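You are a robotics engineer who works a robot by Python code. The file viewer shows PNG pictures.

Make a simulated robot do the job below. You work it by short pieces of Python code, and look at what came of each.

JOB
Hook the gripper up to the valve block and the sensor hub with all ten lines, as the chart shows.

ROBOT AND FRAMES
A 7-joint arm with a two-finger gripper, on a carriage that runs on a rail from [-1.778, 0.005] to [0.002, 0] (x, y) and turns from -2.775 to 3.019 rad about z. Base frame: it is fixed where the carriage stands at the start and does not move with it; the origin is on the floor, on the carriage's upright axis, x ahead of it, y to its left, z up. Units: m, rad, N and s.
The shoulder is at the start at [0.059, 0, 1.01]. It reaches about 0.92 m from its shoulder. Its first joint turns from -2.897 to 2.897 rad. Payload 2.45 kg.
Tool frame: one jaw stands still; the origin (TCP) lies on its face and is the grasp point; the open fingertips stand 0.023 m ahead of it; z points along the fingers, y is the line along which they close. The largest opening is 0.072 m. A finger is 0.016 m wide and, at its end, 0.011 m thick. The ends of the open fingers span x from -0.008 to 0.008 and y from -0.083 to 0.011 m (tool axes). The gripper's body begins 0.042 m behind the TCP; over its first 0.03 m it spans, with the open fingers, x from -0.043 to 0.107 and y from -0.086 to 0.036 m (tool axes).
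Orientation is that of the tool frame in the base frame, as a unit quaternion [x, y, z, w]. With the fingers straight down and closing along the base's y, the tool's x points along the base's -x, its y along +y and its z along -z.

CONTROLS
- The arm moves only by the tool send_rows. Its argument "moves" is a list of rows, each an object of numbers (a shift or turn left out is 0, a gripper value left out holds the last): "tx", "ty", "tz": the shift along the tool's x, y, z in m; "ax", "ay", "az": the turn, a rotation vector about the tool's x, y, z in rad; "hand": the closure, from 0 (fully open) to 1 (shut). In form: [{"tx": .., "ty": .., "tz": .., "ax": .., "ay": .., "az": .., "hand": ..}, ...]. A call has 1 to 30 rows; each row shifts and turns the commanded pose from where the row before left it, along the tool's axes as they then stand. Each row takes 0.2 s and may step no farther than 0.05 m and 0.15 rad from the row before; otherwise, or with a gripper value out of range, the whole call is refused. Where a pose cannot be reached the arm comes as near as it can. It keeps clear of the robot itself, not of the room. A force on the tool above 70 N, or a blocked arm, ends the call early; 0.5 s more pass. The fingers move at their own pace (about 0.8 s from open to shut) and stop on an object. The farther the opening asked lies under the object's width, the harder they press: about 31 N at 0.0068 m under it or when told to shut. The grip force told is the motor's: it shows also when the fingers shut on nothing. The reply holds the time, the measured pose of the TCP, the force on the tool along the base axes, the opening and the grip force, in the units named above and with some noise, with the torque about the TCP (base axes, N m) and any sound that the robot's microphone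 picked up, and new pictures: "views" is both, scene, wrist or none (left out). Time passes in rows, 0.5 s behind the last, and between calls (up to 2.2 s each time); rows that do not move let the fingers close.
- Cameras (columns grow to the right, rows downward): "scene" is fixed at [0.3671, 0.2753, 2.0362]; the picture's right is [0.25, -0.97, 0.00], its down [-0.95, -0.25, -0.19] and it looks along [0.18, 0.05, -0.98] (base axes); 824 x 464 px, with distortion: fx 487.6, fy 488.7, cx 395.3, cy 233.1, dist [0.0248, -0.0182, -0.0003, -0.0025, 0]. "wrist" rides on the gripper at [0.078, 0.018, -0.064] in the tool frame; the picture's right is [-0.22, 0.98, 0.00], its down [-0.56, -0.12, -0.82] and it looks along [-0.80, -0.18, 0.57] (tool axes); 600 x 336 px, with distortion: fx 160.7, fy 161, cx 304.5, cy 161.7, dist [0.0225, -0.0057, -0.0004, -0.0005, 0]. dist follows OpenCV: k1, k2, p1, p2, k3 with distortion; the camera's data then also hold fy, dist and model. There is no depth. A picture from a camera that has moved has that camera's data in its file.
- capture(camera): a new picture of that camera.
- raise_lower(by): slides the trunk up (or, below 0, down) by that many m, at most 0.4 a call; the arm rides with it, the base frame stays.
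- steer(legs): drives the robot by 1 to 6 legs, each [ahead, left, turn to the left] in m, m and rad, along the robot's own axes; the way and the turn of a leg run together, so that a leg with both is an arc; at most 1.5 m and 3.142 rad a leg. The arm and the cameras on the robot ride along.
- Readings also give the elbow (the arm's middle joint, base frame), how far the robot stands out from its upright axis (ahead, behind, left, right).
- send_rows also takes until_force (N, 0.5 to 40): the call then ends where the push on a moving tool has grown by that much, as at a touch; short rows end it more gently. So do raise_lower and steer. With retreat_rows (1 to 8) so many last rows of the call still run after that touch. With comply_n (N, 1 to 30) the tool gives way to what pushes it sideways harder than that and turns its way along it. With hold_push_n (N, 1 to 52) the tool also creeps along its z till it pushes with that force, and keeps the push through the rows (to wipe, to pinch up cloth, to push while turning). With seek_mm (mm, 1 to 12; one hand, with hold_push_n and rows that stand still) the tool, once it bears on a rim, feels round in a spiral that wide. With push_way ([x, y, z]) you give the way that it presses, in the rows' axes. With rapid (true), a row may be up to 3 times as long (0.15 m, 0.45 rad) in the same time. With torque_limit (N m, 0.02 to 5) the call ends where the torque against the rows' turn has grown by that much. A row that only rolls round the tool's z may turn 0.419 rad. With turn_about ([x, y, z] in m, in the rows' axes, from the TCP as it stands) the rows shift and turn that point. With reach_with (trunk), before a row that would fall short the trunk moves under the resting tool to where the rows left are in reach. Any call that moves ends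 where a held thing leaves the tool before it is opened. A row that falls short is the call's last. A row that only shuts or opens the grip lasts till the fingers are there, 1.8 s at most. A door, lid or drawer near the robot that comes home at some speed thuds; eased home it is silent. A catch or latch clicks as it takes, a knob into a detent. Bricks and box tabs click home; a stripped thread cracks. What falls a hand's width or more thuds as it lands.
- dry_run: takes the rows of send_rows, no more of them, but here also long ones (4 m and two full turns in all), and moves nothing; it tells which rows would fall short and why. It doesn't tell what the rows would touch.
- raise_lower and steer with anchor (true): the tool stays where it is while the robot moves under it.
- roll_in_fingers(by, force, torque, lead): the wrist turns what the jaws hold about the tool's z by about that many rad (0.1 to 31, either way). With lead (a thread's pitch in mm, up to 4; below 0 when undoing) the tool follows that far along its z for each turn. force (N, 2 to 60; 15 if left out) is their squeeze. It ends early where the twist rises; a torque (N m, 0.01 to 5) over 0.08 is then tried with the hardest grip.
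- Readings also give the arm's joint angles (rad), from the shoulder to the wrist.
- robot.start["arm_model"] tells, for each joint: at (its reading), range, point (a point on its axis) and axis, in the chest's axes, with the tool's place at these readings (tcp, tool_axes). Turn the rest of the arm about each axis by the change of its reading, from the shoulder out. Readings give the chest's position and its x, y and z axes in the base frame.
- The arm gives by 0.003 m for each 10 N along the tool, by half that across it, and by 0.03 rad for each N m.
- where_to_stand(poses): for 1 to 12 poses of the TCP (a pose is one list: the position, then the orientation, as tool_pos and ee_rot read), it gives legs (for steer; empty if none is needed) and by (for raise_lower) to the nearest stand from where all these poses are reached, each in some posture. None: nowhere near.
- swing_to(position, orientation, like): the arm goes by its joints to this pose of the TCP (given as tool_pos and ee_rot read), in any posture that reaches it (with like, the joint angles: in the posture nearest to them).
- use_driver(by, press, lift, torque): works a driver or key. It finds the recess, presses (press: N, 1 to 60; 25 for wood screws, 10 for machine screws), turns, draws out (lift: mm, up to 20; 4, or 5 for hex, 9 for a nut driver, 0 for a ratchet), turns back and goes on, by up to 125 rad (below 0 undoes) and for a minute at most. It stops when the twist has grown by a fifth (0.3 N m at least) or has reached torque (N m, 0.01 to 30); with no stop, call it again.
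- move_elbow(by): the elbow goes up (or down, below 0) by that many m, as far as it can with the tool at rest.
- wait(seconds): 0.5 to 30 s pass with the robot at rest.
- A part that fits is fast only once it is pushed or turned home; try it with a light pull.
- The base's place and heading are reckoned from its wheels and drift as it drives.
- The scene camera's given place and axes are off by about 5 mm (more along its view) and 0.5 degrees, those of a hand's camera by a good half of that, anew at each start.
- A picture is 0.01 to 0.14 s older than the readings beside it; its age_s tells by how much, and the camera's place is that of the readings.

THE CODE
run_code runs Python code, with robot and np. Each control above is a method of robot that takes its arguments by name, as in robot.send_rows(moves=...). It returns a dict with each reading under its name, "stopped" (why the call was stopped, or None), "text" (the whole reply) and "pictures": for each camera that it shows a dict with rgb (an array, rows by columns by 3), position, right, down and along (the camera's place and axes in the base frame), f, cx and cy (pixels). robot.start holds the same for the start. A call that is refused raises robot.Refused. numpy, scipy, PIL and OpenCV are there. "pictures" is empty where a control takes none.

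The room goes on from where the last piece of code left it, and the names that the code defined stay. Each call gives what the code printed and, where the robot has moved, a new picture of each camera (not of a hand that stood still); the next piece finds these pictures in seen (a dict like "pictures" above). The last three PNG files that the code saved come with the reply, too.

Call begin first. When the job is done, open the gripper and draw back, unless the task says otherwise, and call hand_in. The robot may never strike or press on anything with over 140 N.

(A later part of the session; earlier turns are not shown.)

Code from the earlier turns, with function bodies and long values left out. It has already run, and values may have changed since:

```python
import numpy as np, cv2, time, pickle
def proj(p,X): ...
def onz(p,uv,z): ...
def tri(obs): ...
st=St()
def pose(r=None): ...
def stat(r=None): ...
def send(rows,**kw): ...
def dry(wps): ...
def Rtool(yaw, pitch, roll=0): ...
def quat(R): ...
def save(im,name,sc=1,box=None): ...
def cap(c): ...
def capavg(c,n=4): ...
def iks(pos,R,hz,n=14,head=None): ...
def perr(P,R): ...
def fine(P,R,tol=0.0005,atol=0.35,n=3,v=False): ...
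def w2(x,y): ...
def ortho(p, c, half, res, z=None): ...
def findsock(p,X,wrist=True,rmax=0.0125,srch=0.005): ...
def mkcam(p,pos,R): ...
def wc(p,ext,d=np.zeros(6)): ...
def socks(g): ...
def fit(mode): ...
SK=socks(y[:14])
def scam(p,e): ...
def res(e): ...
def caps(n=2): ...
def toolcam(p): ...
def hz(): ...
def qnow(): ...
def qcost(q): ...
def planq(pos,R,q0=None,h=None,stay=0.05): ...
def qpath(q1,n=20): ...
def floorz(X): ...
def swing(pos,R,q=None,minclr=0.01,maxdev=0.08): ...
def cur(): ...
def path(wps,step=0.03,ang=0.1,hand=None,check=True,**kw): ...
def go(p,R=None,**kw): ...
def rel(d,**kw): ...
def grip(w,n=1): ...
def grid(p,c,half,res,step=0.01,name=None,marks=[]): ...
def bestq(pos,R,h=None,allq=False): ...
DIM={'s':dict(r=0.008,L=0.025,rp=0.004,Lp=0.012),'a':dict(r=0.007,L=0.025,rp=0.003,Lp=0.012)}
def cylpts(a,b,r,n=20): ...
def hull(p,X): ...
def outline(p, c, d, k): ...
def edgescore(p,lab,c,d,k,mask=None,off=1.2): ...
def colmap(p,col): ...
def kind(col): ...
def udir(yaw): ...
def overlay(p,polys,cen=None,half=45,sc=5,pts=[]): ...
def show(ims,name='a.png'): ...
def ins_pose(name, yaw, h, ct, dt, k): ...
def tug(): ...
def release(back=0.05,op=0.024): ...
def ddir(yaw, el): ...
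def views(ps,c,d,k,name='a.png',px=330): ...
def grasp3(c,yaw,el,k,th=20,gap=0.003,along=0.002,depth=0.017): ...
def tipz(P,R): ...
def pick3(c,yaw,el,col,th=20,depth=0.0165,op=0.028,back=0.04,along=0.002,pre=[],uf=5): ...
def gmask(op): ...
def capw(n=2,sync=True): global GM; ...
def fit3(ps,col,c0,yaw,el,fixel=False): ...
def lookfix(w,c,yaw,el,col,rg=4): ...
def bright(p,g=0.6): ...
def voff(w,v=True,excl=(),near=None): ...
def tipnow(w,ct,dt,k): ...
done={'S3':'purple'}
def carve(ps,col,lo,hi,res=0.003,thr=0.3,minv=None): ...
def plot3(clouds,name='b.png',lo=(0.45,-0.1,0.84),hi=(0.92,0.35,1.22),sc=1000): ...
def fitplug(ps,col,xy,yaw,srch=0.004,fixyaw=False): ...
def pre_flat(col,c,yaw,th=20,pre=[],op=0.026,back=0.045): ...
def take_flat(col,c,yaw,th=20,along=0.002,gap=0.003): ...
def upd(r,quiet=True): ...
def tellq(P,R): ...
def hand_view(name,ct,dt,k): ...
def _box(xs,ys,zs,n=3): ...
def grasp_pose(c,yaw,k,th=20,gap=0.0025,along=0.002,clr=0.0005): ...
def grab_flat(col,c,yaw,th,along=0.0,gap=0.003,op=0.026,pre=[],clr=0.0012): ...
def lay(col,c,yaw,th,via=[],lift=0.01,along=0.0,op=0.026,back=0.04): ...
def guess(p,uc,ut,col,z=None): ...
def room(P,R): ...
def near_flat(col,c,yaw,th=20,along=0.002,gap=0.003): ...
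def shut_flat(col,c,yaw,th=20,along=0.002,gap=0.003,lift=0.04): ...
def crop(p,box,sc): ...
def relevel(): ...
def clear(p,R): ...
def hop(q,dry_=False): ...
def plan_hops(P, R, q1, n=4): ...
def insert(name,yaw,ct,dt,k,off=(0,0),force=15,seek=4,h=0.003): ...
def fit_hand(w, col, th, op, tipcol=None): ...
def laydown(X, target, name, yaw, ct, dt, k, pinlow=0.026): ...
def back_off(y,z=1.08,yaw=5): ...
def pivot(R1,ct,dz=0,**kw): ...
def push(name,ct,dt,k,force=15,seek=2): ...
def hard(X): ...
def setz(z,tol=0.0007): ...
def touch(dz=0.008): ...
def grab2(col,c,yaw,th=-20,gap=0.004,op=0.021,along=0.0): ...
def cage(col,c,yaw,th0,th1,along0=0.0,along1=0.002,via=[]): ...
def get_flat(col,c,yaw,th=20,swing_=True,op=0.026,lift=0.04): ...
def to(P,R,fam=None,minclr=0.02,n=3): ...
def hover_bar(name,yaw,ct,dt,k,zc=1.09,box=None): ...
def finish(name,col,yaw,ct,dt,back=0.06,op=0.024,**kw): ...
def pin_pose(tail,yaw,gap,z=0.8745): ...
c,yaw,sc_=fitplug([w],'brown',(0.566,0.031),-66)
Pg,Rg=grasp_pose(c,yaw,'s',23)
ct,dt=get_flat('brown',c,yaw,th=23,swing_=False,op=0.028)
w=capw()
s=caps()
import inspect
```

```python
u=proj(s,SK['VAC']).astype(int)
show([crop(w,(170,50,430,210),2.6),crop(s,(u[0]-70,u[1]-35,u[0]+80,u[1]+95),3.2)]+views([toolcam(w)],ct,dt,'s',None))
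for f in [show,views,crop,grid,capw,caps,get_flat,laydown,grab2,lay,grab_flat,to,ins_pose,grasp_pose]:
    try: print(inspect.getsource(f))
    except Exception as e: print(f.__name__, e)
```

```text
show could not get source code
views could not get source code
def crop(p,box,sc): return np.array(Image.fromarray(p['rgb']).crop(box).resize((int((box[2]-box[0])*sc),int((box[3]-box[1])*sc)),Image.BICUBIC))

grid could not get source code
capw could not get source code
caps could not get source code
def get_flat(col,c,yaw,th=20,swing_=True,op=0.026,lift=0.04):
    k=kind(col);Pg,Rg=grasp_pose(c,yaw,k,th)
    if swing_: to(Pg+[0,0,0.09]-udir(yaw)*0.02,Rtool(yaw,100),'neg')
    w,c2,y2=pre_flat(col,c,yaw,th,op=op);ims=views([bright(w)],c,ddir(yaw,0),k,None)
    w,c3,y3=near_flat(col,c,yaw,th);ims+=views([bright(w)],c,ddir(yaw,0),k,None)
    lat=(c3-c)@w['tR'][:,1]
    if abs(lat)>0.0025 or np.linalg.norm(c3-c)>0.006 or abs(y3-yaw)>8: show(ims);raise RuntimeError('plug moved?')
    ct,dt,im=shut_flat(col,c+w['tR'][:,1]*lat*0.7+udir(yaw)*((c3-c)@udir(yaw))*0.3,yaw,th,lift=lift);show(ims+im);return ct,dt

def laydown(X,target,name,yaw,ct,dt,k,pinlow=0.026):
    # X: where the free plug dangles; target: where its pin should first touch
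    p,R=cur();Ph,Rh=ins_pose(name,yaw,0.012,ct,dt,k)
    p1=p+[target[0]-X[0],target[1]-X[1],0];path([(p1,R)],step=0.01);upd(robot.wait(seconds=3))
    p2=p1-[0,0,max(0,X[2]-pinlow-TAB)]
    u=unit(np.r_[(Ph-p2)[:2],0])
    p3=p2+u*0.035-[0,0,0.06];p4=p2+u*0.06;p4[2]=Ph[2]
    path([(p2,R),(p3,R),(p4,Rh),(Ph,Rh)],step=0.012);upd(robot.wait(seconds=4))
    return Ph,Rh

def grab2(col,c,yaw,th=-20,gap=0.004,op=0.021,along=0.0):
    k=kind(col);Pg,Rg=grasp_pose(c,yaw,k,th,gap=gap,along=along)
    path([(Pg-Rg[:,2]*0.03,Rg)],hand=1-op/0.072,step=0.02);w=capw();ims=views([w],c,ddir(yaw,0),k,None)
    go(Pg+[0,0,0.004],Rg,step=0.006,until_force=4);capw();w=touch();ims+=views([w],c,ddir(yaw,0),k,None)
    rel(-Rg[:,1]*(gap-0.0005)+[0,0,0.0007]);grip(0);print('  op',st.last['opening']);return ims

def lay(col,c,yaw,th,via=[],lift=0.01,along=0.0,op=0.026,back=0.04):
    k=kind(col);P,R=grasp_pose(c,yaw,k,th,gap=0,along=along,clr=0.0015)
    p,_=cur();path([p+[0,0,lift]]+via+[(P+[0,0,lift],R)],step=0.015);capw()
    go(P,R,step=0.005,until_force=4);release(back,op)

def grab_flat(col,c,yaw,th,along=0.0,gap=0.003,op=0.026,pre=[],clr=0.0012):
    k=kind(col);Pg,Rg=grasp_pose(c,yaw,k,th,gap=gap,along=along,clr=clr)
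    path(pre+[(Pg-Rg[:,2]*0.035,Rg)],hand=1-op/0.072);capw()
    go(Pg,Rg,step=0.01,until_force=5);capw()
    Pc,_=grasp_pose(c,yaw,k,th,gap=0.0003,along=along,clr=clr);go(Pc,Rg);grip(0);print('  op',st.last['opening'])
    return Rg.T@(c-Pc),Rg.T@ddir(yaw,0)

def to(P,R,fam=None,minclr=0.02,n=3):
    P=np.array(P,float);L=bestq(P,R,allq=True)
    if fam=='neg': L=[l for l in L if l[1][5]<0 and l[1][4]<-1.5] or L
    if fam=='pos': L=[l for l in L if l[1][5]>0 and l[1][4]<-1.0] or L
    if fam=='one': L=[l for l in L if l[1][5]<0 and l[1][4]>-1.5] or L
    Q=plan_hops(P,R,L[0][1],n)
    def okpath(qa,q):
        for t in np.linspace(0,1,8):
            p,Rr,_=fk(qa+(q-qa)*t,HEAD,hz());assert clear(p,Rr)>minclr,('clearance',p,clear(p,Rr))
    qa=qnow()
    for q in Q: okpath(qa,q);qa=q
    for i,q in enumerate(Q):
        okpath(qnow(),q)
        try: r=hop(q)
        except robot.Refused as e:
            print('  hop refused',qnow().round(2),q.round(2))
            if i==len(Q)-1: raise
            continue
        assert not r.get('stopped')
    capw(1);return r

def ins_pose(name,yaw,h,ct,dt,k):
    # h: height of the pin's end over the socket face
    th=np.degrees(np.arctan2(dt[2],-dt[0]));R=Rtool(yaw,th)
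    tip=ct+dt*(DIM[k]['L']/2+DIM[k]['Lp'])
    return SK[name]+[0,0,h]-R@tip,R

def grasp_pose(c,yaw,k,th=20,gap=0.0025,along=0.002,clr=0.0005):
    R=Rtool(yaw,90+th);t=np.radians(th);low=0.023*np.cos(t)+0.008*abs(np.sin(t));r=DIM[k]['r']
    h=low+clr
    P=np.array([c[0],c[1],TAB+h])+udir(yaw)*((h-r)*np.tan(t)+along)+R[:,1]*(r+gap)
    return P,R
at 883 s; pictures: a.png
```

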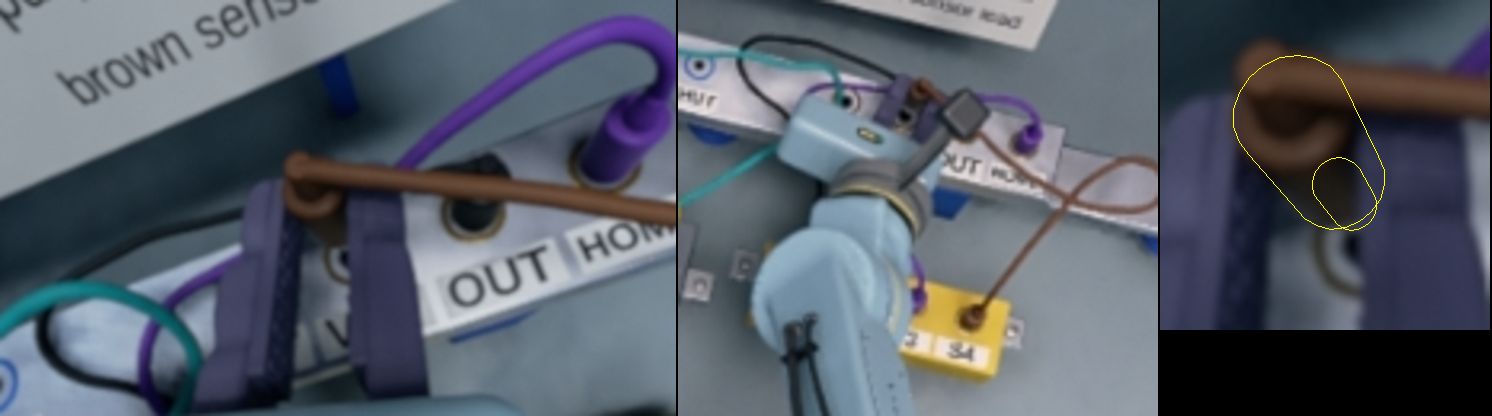

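```python
P,R=ins_pose('VAC',-12,0.006,ct,dt,'s')
r=go(P,R,step=0.004,until_force=4);stat()
w=capw(); s=caps()
show([crop(w,(200,70,400,200),3.5),crop(s,(u[0]-50,u[1]-35,u[0]+50,u[1]+45),5.5)])
```

```text
t 884.1 p [0.7787 0.1611 0.9919] z [ 0.897 -0.194 -0.397] x [ 0.388 -0.085  0.918] F [-0.8, -1.0, 0.3] M [0.02, -0.03, -0.03] op 0.0144 30.8 q [0.271, 0.831, -0.035, 1.485, -2.257, 0.593, -0.89]
at 884 s; pictures: scene, wrist, a.png
```

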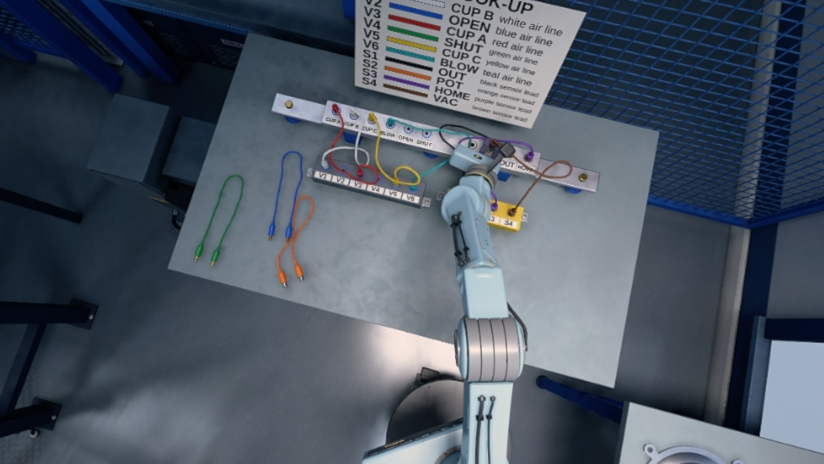

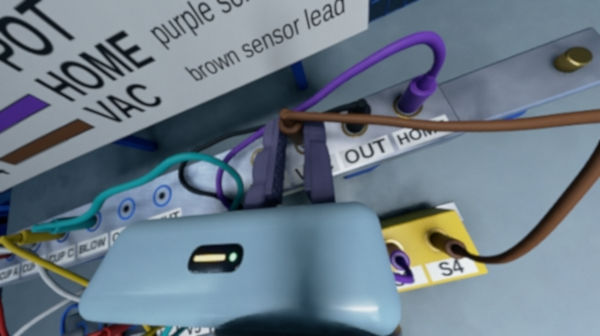

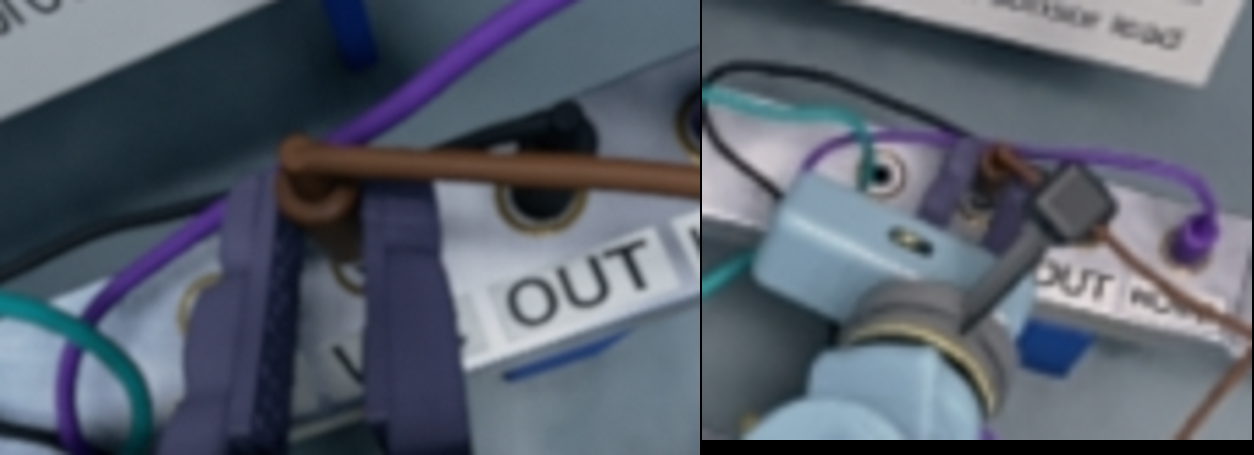

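```python
ok=finish('VAC','brown',-12,ct,dt,back=0.05)
w=capw(); s=caps()
show([crop(w,(170,30,430,190),2.8),crop(s,(u[0]-70,u[1]-35,u[0]+80,u[1]+65),4.5)])
```

```text
seen: [('SHUT', [-0.7, -2.3])]
  err [-0.5  0.8  1.6] F [-0.1, -0.3, 0.1]
  STOP: stopped in row 5: it sank and bears again, or is held from two sides; the c
  >> heard: snap
   ['mean force: [-0.37, -0.16, 6.67]', 'the tool went since the first touch: [-0.0012, 0.0001, -0.0089]']
  pin from [-0.8  0.1  3.6] to [ -0.3   0.7 -12.9] lean 2.5
  STOP: stopped in row 6: the force on the tool changed by as much as was asked; th
  tug: rose 0.2 F [-2.7, -0.9, -0.6] held
  DONE VAC brown
t 893.5 p [0.7336 0.1681 0.9889] z [ 0.913 -0.206 -0.353] x [ 0.341 -0.094  0.935] F [-0.3, 0.1, -0.1] M [-0.01, 0.0, 0.01] op 0.0232 0.1 q [0.232, 0.763, -0.03, 1.682, -2.445, 0.764, -0.73]
at 893 s; pictures: scene, wrist, a.png
```

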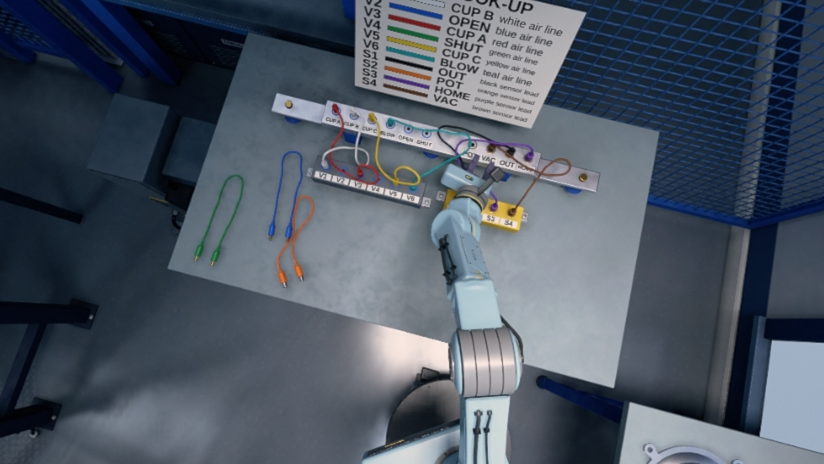

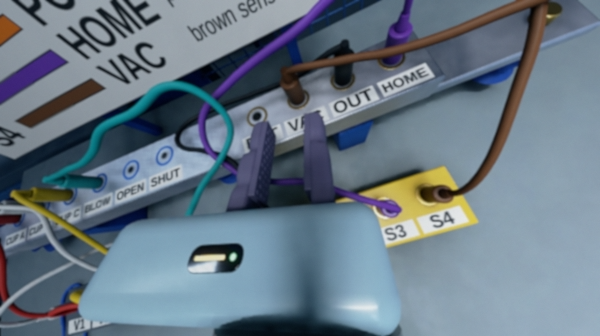

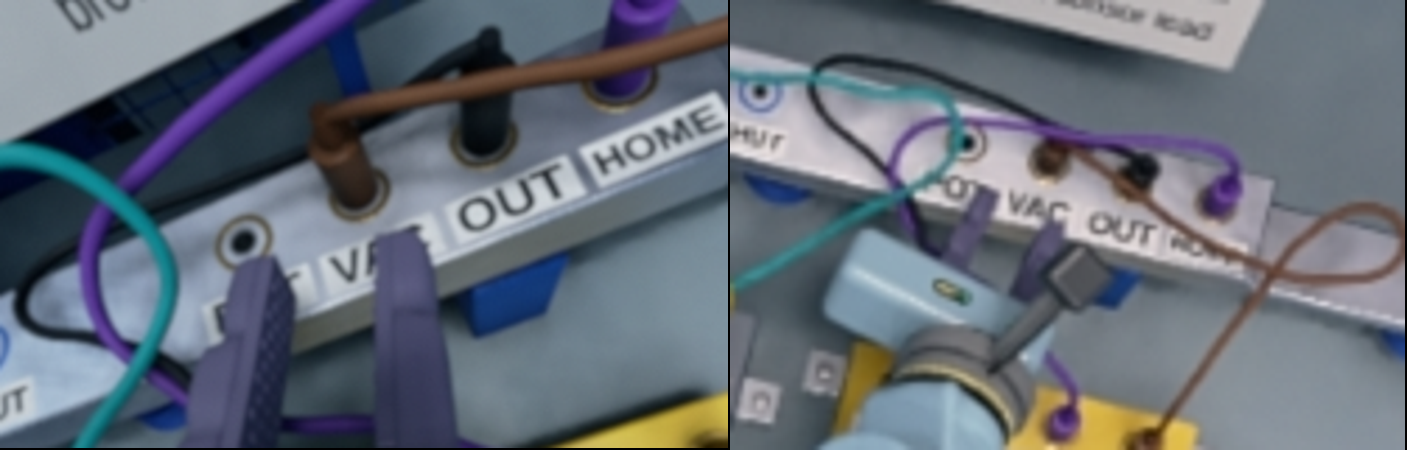

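```python
back_off(0.16,z=1.08,yaw=-12);stat()
w=capw(); s=caps(3)
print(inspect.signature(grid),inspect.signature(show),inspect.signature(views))
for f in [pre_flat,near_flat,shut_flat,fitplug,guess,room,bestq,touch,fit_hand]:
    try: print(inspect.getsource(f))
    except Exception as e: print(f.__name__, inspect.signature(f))
show([grid(s,(0.55,0.62),0.24,900,0.05)])
```

```text
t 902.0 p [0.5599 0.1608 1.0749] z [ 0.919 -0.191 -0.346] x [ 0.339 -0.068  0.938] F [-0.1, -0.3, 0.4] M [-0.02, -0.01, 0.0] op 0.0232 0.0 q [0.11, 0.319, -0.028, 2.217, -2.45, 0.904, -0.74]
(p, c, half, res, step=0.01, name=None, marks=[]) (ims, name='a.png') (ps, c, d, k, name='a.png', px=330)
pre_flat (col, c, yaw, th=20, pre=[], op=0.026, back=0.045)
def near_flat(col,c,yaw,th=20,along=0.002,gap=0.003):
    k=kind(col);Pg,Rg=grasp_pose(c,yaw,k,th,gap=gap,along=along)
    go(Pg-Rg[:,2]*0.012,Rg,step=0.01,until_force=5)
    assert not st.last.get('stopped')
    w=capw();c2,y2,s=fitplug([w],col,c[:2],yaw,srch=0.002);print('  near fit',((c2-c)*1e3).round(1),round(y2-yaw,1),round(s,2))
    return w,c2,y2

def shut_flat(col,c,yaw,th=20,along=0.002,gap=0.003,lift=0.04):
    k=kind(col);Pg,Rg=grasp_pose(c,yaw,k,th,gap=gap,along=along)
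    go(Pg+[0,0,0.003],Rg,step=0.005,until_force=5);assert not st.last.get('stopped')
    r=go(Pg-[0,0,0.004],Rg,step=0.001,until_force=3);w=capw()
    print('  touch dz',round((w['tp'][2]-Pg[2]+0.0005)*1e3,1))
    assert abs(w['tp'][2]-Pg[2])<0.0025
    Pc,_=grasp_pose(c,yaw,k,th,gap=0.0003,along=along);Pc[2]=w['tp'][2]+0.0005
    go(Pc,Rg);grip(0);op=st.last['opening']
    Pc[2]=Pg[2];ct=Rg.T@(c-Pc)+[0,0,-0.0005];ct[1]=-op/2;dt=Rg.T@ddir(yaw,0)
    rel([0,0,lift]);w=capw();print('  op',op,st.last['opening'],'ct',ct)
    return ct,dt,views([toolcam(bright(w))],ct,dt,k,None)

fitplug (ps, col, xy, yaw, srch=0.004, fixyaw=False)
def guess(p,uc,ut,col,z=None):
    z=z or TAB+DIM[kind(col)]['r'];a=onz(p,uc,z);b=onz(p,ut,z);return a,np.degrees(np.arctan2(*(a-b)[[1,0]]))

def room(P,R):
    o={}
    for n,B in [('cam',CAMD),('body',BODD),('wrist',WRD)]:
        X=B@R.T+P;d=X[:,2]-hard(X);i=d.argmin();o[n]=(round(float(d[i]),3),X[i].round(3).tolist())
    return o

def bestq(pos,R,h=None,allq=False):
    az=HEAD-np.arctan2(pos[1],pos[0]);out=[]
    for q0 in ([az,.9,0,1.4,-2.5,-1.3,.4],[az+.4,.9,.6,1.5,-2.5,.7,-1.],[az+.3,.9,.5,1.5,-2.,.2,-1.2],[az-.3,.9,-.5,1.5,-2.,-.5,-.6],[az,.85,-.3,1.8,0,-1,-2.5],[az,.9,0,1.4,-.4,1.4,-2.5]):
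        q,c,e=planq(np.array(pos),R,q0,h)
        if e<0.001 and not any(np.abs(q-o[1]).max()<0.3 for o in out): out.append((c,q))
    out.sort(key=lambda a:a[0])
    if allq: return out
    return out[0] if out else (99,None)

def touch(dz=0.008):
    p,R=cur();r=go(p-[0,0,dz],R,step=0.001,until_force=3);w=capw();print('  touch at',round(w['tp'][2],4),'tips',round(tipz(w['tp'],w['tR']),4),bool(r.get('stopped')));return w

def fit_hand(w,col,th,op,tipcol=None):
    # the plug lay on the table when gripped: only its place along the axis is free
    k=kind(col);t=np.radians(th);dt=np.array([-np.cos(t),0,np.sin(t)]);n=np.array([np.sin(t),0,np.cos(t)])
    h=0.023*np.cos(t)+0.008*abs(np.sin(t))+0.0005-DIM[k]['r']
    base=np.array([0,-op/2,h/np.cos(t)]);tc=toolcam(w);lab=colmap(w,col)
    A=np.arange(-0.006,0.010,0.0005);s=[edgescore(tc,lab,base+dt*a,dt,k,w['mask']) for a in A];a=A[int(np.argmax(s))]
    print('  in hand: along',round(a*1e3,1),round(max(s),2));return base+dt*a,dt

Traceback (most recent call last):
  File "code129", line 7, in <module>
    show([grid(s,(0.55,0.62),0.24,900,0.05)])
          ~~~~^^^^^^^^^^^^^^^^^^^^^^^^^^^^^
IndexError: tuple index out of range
at 902 s; pictures: scene, wrist
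```

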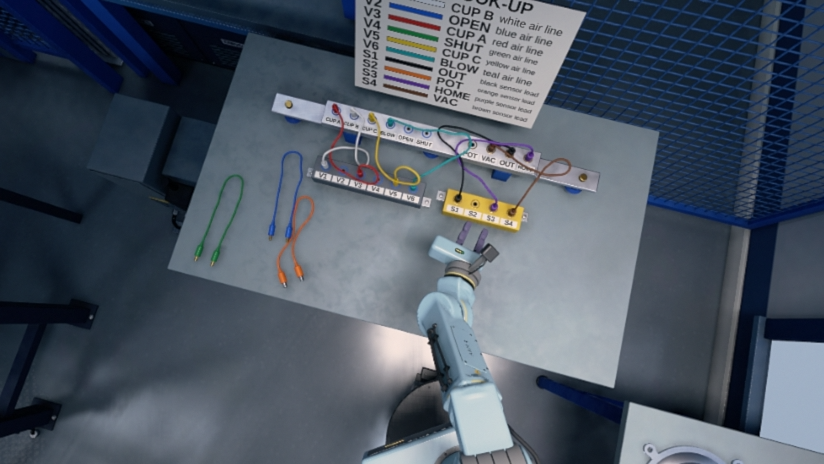

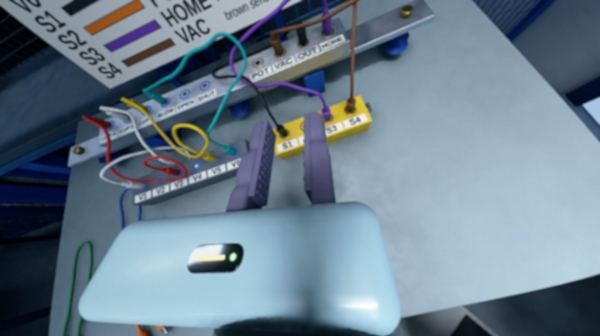

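```python
import glob,os
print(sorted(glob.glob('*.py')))
src=''.join(open(f).read() for f in sorted(glob.glob('lib*.py')))
import re
for name in ['grid','fitplug','pre_flat','path','go','hop','plan_hops','pivot','push']:
    m=list(re.finditer(r'^def %s\(.*?(?=^\S)'%name,src+'\nX',re.S|re.M))
    print(m[-1].group(0) if m else name+' ?')
im=grid(s,(0.55,0.65,0.857),0.22,0.0005,0.05)
show([im])
```

```text
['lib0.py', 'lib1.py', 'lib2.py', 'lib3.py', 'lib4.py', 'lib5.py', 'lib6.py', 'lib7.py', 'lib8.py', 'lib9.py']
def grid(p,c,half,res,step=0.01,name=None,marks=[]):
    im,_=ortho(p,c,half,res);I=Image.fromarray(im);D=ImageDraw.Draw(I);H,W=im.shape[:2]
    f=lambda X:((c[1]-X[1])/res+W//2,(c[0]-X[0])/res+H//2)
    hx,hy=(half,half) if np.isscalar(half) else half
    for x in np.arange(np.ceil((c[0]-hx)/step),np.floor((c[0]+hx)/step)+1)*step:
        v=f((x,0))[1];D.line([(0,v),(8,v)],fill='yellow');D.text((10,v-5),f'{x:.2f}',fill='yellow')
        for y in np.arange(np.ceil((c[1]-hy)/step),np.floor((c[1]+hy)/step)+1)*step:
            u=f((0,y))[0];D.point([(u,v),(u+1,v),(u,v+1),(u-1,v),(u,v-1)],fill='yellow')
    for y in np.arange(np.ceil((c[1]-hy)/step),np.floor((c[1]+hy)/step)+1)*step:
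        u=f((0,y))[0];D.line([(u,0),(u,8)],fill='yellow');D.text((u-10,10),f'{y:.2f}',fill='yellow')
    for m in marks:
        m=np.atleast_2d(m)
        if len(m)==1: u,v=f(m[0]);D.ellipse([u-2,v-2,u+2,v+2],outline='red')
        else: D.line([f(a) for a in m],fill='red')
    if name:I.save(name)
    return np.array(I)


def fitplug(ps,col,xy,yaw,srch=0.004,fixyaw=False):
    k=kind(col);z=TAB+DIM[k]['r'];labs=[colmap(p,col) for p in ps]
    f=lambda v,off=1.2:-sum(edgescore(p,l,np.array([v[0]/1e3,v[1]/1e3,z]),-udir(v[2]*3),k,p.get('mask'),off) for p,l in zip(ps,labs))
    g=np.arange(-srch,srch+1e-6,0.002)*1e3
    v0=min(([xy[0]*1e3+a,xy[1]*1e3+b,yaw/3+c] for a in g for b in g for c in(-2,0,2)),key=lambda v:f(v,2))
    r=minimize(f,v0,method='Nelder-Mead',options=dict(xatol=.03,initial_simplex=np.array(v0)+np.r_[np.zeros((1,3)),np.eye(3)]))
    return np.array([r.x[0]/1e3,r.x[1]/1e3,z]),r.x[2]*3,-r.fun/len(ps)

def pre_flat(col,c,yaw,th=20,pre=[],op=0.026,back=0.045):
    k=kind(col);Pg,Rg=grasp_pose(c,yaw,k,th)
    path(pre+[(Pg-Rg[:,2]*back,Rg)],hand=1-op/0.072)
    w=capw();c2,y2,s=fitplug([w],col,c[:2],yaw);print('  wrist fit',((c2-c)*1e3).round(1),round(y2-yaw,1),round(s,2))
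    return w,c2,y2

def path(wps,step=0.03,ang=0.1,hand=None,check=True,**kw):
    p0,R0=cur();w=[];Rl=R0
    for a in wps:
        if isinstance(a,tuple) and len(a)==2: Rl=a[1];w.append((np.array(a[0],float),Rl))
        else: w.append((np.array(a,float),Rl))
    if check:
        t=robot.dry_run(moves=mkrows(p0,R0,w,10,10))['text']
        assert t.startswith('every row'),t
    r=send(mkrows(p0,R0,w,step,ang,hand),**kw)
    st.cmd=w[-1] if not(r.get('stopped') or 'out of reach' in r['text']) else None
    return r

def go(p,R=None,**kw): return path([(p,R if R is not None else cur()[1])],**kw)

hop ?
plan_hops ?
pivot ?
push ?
at 902 s; pictures: a.png
```

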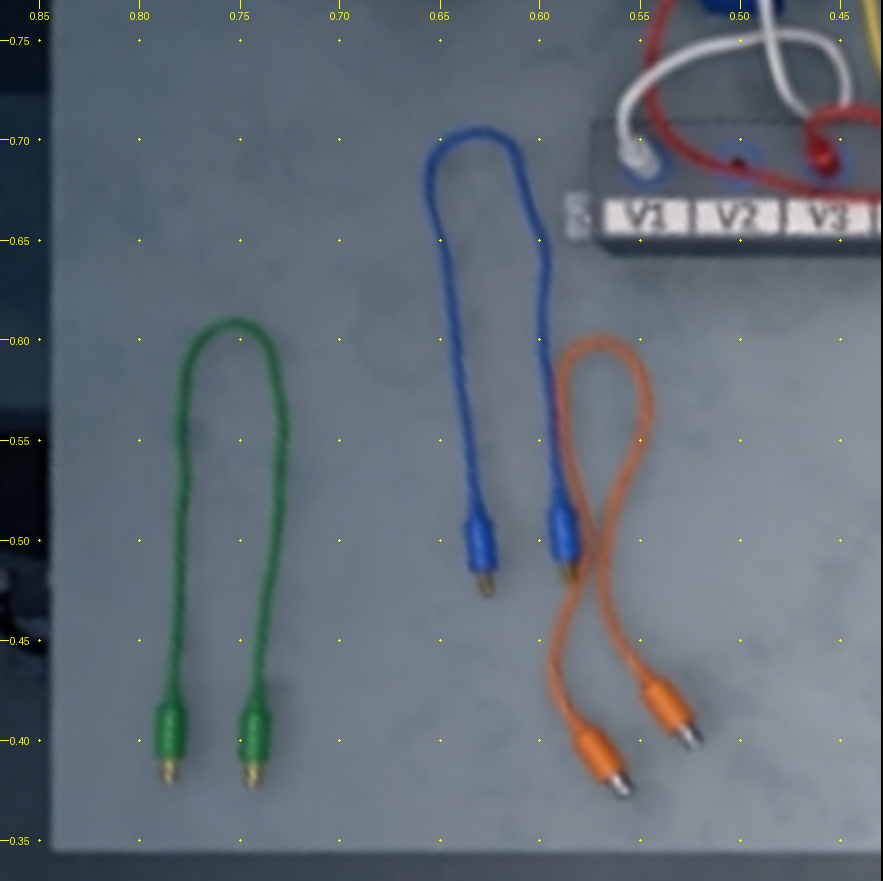

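```python
cA,yA,sc=fitplug([s],'orange',(0.392,0.570),35);print(cA,yA,sc)
cB,yB,sc=fitplug([s],'orange',(0.418,0.537),38);print(cB,yB,sc)
for th in (20,23):
    Pg,Rg=grasp_pose(cA,yA,'s',th);print(Pg,[(round(c,2),q.round(2)) for c,q in bestq(Pg,Rg,allq=True)],room(Pg,Rg))
print(DIM)
for yaw in (-25,-15,-5,5,15):
    P,R=ins_pose('S2',yaw,-0.012,np.array([-0.0018,-0.0072,0.0191]),np.array([-np.cos(np.radians(20)),0,np.sin(np.radians(20))]),'s');print(yaw,P.round(3),room(P,R),bestq(P,R))
```

```text
[0.3939 0.5713 0.8575] 35.671733329439846 0.5469879187643528
[0.4181 0.5372 0.8575] 37.919307921514076 0.5458188310265542
[0.4065 0.568  0.8748] [(0.01, array([-0.38,  1.16, -0.01,  0.81, -2.45, -1.82,  0.87]))] {'cam': (0.042, [0.49, 0.624, 0.892]), 'body': (0.055, [0.389, 0.662, 0.905]), 'wrist': (0.08, [0.462, 0.608, 0.93])}
[0.4073 0.5686 0.8748] [(0.0, array([-0.37,  1.21, -0.  ,  0.71, -2.38, -1.95,  0.94]))] {'cam': (0.037, [0.492, 0.625, 0.887]), 'body': (0.053, [0.391, 0.663, 0.903]), 'wrist': (0.076, [0.465, 0.61, 0.926])}
{'s': {'r': 0.0075, 'L': 0.025, 'rp': 0.004, 'Lp': 0.012}, 'a': {'r': 0.0066, 'L': 0.0245, 'rp': 0.003, 'Lp': 0.012}}
-25 [0.659 0.165 0.911] {'cam': (0.121, [0.642, 0.17, 1.011]), 'body': (0.022, [0.644, 0.237, 0.912]), 'wrist': (0.044, [0.581, 0.202, 0.894])} (0.00980184498093749, array([ 0.1372,  0.8454, -0.0178,  1.8689, -2.4026,  1.1249, -0.6889]))
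-15 [0.659 0.162 0.911] {'cam': (0.147, [0.605, 0.145, 0.997]), 'body': (0.049, [0.634, 0.258, 0.899]), 'wrist': (0.044, [0.576, 0.184, 0.894])} (0.4585211778837452, array([-0.3761,  1.0272, -0.8264,  1.9477,  0.6766, -0.6329, -2.5201]))
-5 [0.66  0.159 0.911] {'cam': (0.121, [0.643, 0.157, 1.011]), 'body': (0.049, [0.619, 0.249, 0.899]), 'wrist': (0.044, [0.574, 0.166, 0.894])} (0.3491120053004255, array([-0.1949,  0.9161, -0.6253,  2.002 ,  0.5229, -0.8654, -2.52  ]))
5 [0.661 0.156 0.911] {'cam': (0.115, [0.645, 0.12, 1.005]), 'body': (0.049, [0.605, 0.237, 0.899]), 'wrist': (0.044, [0.576, 0.148, 0.894])} (0.2643439661400616, array([-0.021 ,  0.8567, -0.4719,  2.0294,  0.33  , -1.0137, -2.5168]))
15 [0.663 0.153 0.911] {'cam': (0.112, [0.643, 0.114, 1.002]), 'body': (0.049, [0.593, 0.224, 0.899]), 'wrist': (0.044, [0.58, 0.131, 0.894])} (0.19729751488157712, array([ 0.1395,  0.8282, -0.3515,  2.0285,  0.11  , -1.1004, -2.5131]))
at 902 s; pictures: none, as the robot has not moved
```

```python
Pg,Rg=grasp_pose(cA,yA,'s',20)
to(Pg+[0,0,0.09]-udir(yA)*0.02,Rtool(yA,100),'neg',n=5)
ct,dt=get_flat('orange',cA,yA,th=20,swing_=False)
stat()
```

```text
wrist fit [-3.3 -1.9  0. ] -1.3 0.51
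  near fit [-3.4 -2.5  0. ] -2.7 0.48
  STOP: stopped in row 7: the force on the tool changed by as much as was asked; th
  touch dz 0.6
  op 0.0143 0.0143 ct [-0.0019 -0.0072  0.0186]
t 917.6 p [0.4057 0.5677 0.9148] z [-0.279 -0.201 -0.939] x [ 0.766  0.543 -0.344] F [-0.4, 0.3, 0.3] M [0.01, 0.02, 0.0] op 0.0143 31.6 q [-0.424, 1.124, -0.138, 0.77, -2.285, -1.944, 0.897]
at 918 s; pictures: scene, wrist, a.png
```

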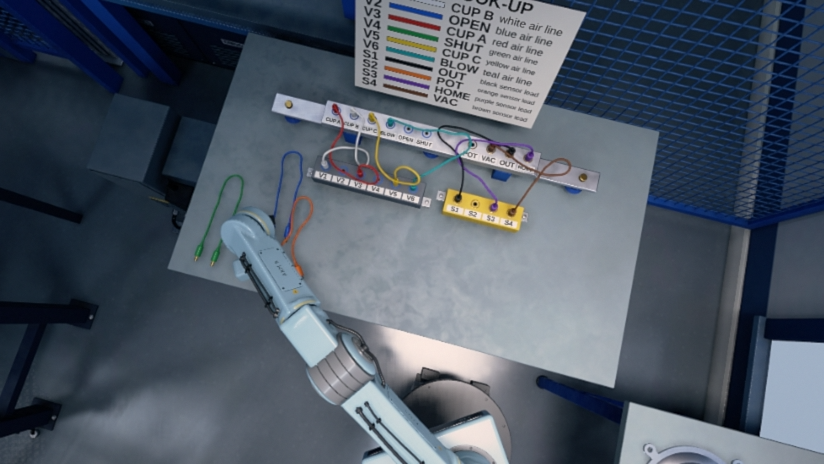

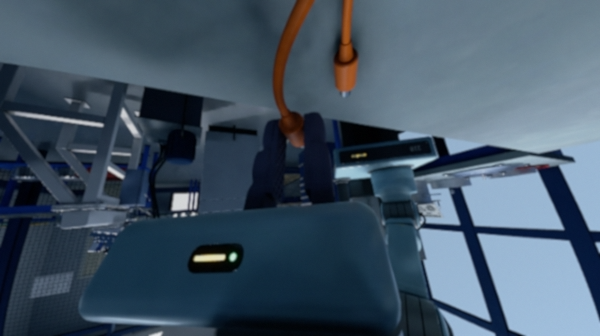

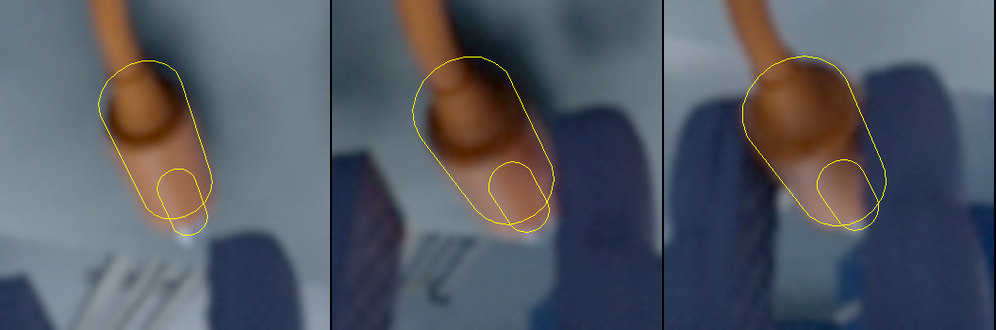

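```python
w=capw();cth,_=fit_hand(w,'orange',20,st.last['opening']);print(cth,ct)
p,R=cur()
path([(p+[-0.005,-0.03,0.05],R),((0.42,0.46,1.02),Rtool(25,100)),((0.45,0.36,1.08),Rtool(10,85))],step=0.015)
stat();w=capw();s=caps()
show([crop(s,(230,140,530,340),3.2)])
```

```text
in hand: along 4.0 0.44
[-0.0038 -0.0072  0.0198] [-0.0019 -0.0072  0.0186]
t 922.0 p [0.45   0.3601 1.0828] z [ 0.091  0.012 -0.996] x [0.98  0.177 0.092] F [-0.4, -0.2, 0.3] M [-0.04, -0.03, 0.01] op 0.0143 30.9 q [-0.452, 0.435, -0.454, 1.614, -2.632, -1.243, 0.707]
at 923 s; pictures: scene, wrist, a.png
```

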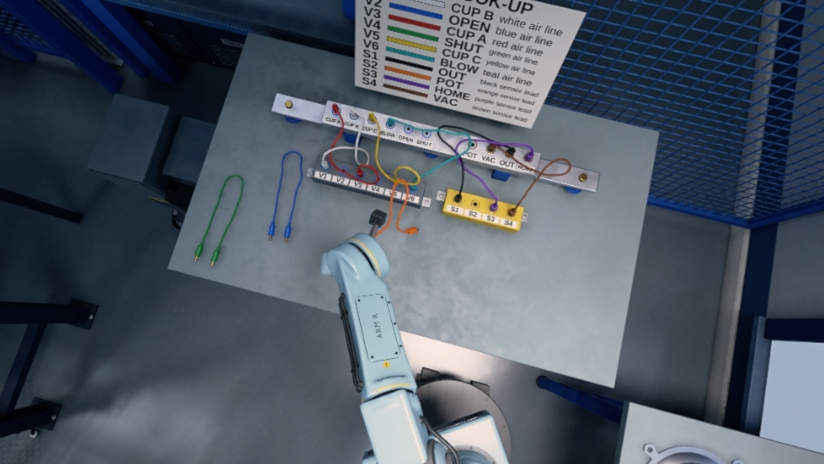

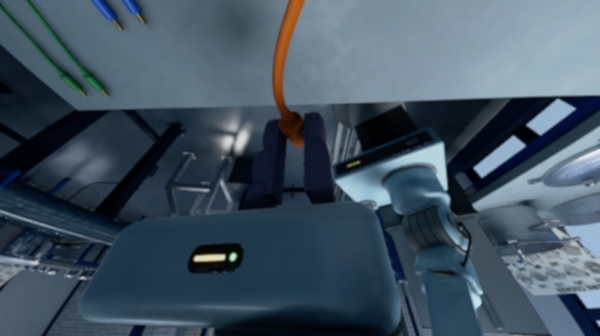

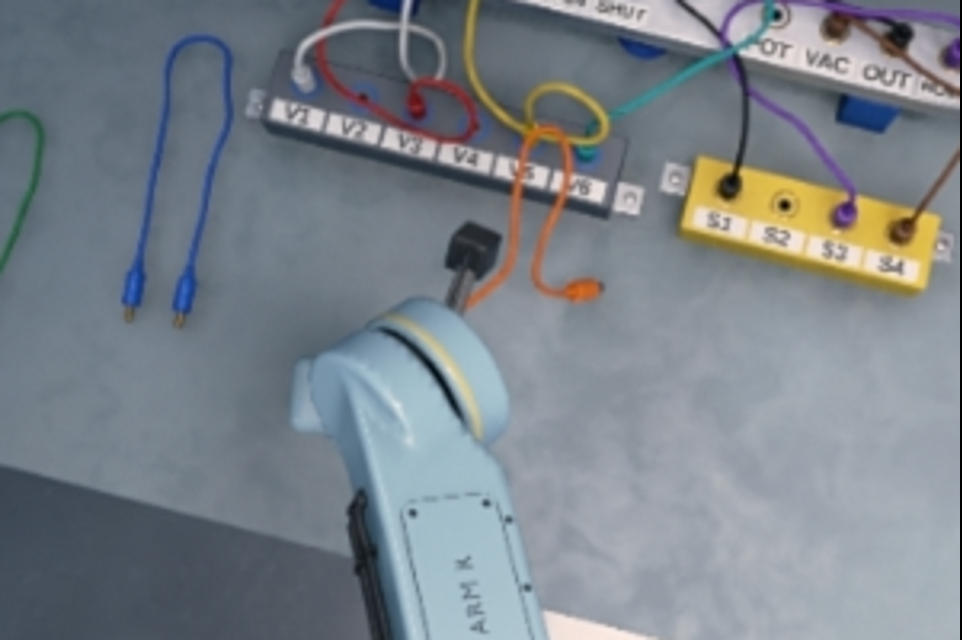

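```python
ct=(ct+cth)/2
to((0.54,0.22,1.12),Rtool(-15,20),'pos',n=6)
upd(robot.wait(seconds=3))
stat();w=capw();s=caps()
show([crop(s,(340,120,580,320),3.4)])
```

```text
t 935.9 p [0.5401 0.2211 1.12  ] z [ 0.907 -0.237 -0.347] x [ 0.335 -0.091  0.938] F [0.3, 0.4, -0.3] M [0.02, 0.02, -0.01] op 0.0143 31.1 q [-0.061, 0.274, -0.023, 2.103, -2.094, 0.974, -1.047]
at 936 s; pictures: scene, wrist, a.png
```

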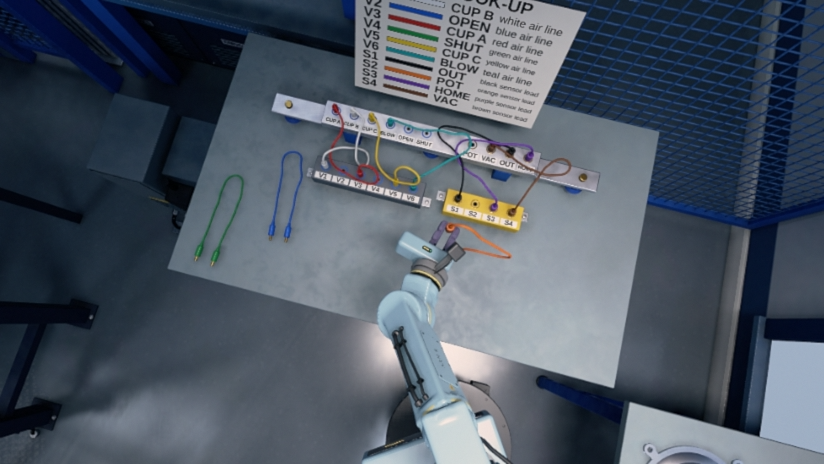

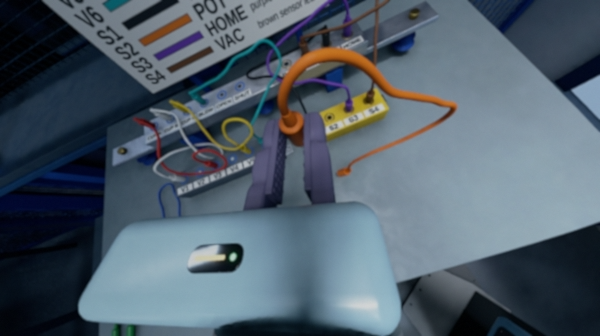

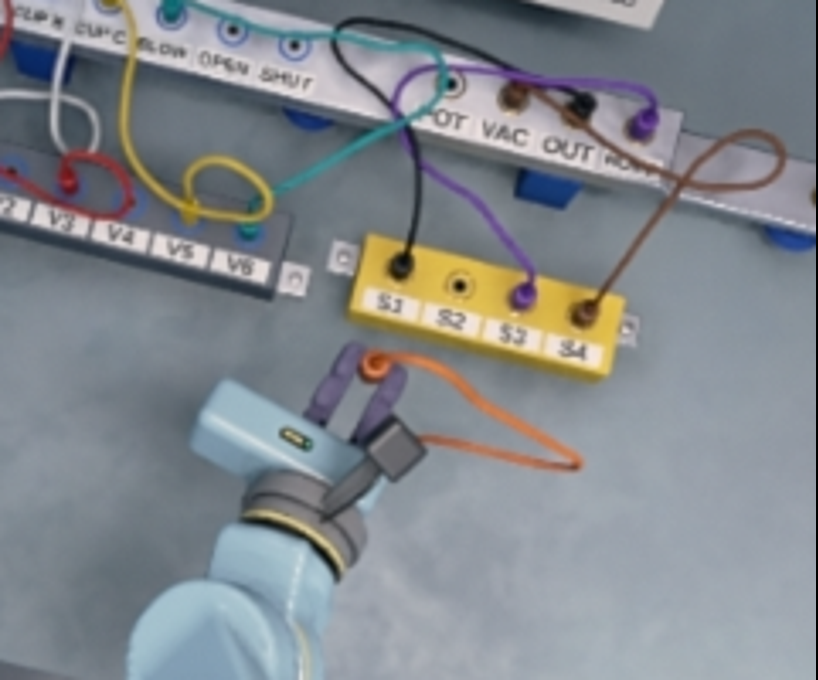

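```python
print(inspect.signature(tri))
for z in (0.86,0.90,0.94,0.98,1.02):
    X=onz(w,(343,172),z);print(X.round(3),proj(s,X).round(0))
show([crop(w,(260,30,480,200),4)])
```

```text
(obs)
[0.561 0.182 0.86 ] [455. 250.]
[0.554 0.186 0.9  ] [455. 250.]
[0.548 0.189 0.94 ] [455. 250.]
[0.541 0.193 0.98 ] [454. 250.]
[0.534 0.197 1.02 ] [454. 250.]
at 936 s; pictures: a.png
```

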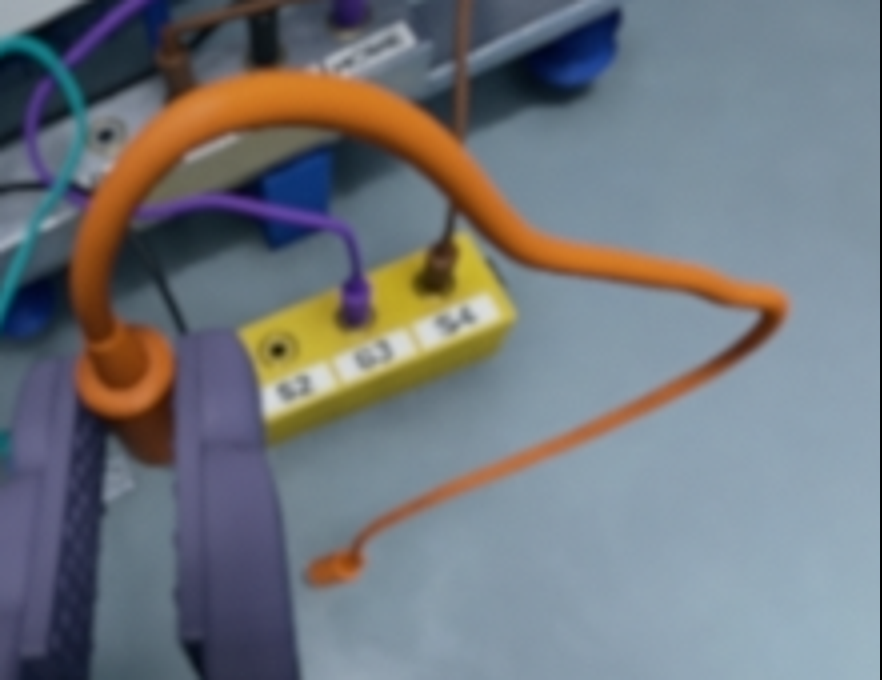

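```python
X=np.array([0.549,0.189,0.93])
p,R=cur()
Ph,Rh=ins_pose('S2',-24,0.012,ct,dt,'s');print(Ph)
p1=p+[0.47-X[0],0.22-X[1],0]
for yaw in (-24,-20,-16):
    Ph,Rh=ins_pose('S2',yaw,0.012,ct,dt,'s')
    print(yaw,dry([(p1,R),(p1-[0,0,0.055],R),(p1+[0.03,-0.015,-0.115],R),((0.52,0.22,Ph[2]),Rh),(Ph,Rh),ins_pose('S2',yaw,-0.015,ct,dt,'s')])[:300])
```

```text
[0.6594 0.165  0.9357]
-24 every row is in reach
-20 every row is in reach
-16 every row is in reach
at 936 s; pictures: scene, wrist
```

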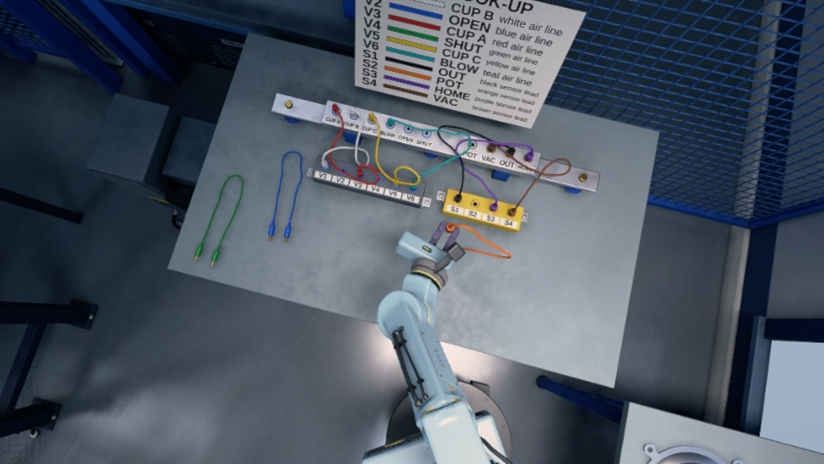

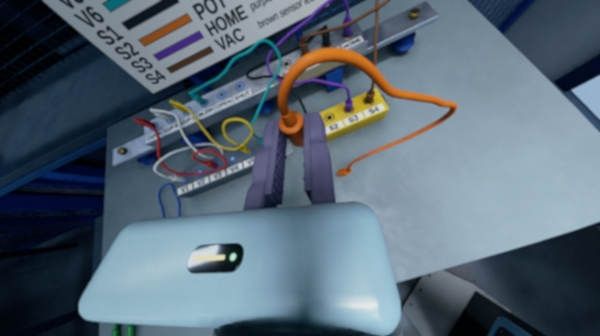

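```python
p,R=cur()
path([((0.50,0.235,1.095),R)],step=0.01)
X=X+np.array([0.50,0.235,1.095])-p
Ph,Rh=laydown(X,(0.48,0.20),'S2',-20,ct,dt,'s',pinlow=0.02)
stat();w=capw();s=caps()
show([crop(w,(200,40,460,200),2.8),crop(s,(390,140,590,330),2.4)])
```

```text
t 952.9 p [0.6615 0.1599 0.935 ] z [ 0.883 -0.325 -0.338] x [ 0.318 -0.116  0.941] F [0.2, 0.2, -0.4] M [-0.01, 0.01, -0.01] op 0.0143 31.0 q [0.122, 0.78, -0.08, 1.911, -2.482, 1.026, -0.62]
at 955 s; pictures: scene, wrist, a.png
```

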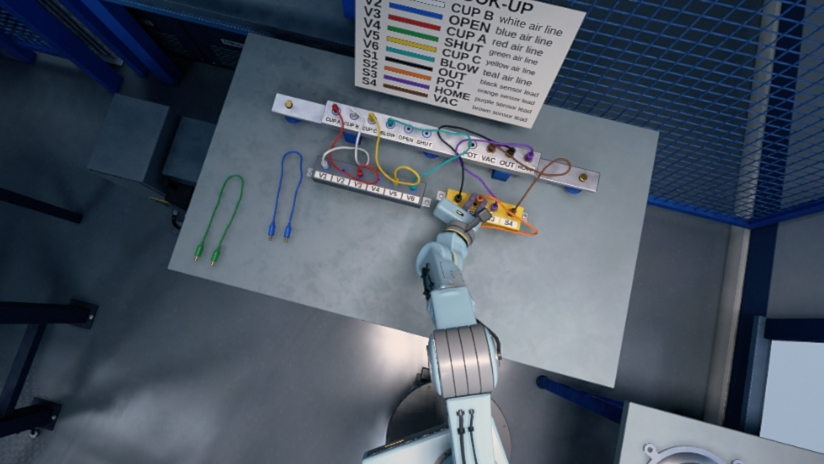

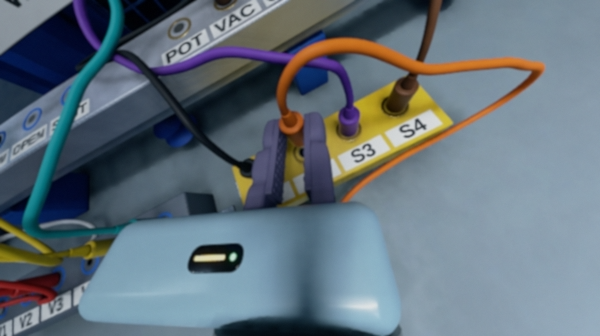

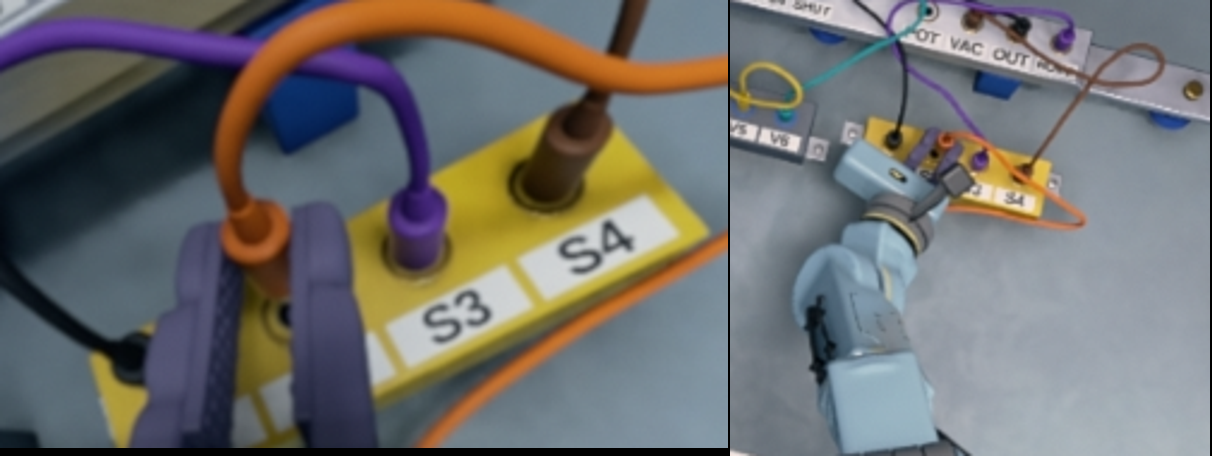

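```python
ok=finish('S2','orange',-20,ct,dt,back=0.05,op=0.0205)
w=capw();s=caps()
show([crop(w,(200,40,460,200),2.8),crop(s,(390,140,590,330),2.4)])
```

```text
seen: []
  err [ 0.   0.  -0.8] F [0.7, -0.4, -0.4]
  STOP: stopped in row 5: it sank and bears again, or is held from two sides; the c
  >> heard: snap
   ['mean force: [-2.0, -0.37, 6.42]', 'the tool went since the first touch: [-0.0014, -0.0001, -0.007]']
  pin from [-0.9 -0.3  2.4] to [  0.    0.2 -12.5] lean 2.8
  STOP: stopped in row 5: the force on the tool changed by as much as was asked; th
  tug: rose 0.1 F [-1.3, 0.2, -0.5] held
  DONE S2 orange
t 969.7 p [0.611  0.1751 0.9266] z [ 0.898 -0.319 -0.303] x [ 0.278 -0.122  0.953] F [0.0, 0.0, 0.0] M [0.02, -0.01, -0.02] op 0.0205 0.1 q [0.037, 0.764, -0.091, 2.058, -2.545, 1.182, -0.527]
at 970 s; pictures: scene, wrist, a.png
```

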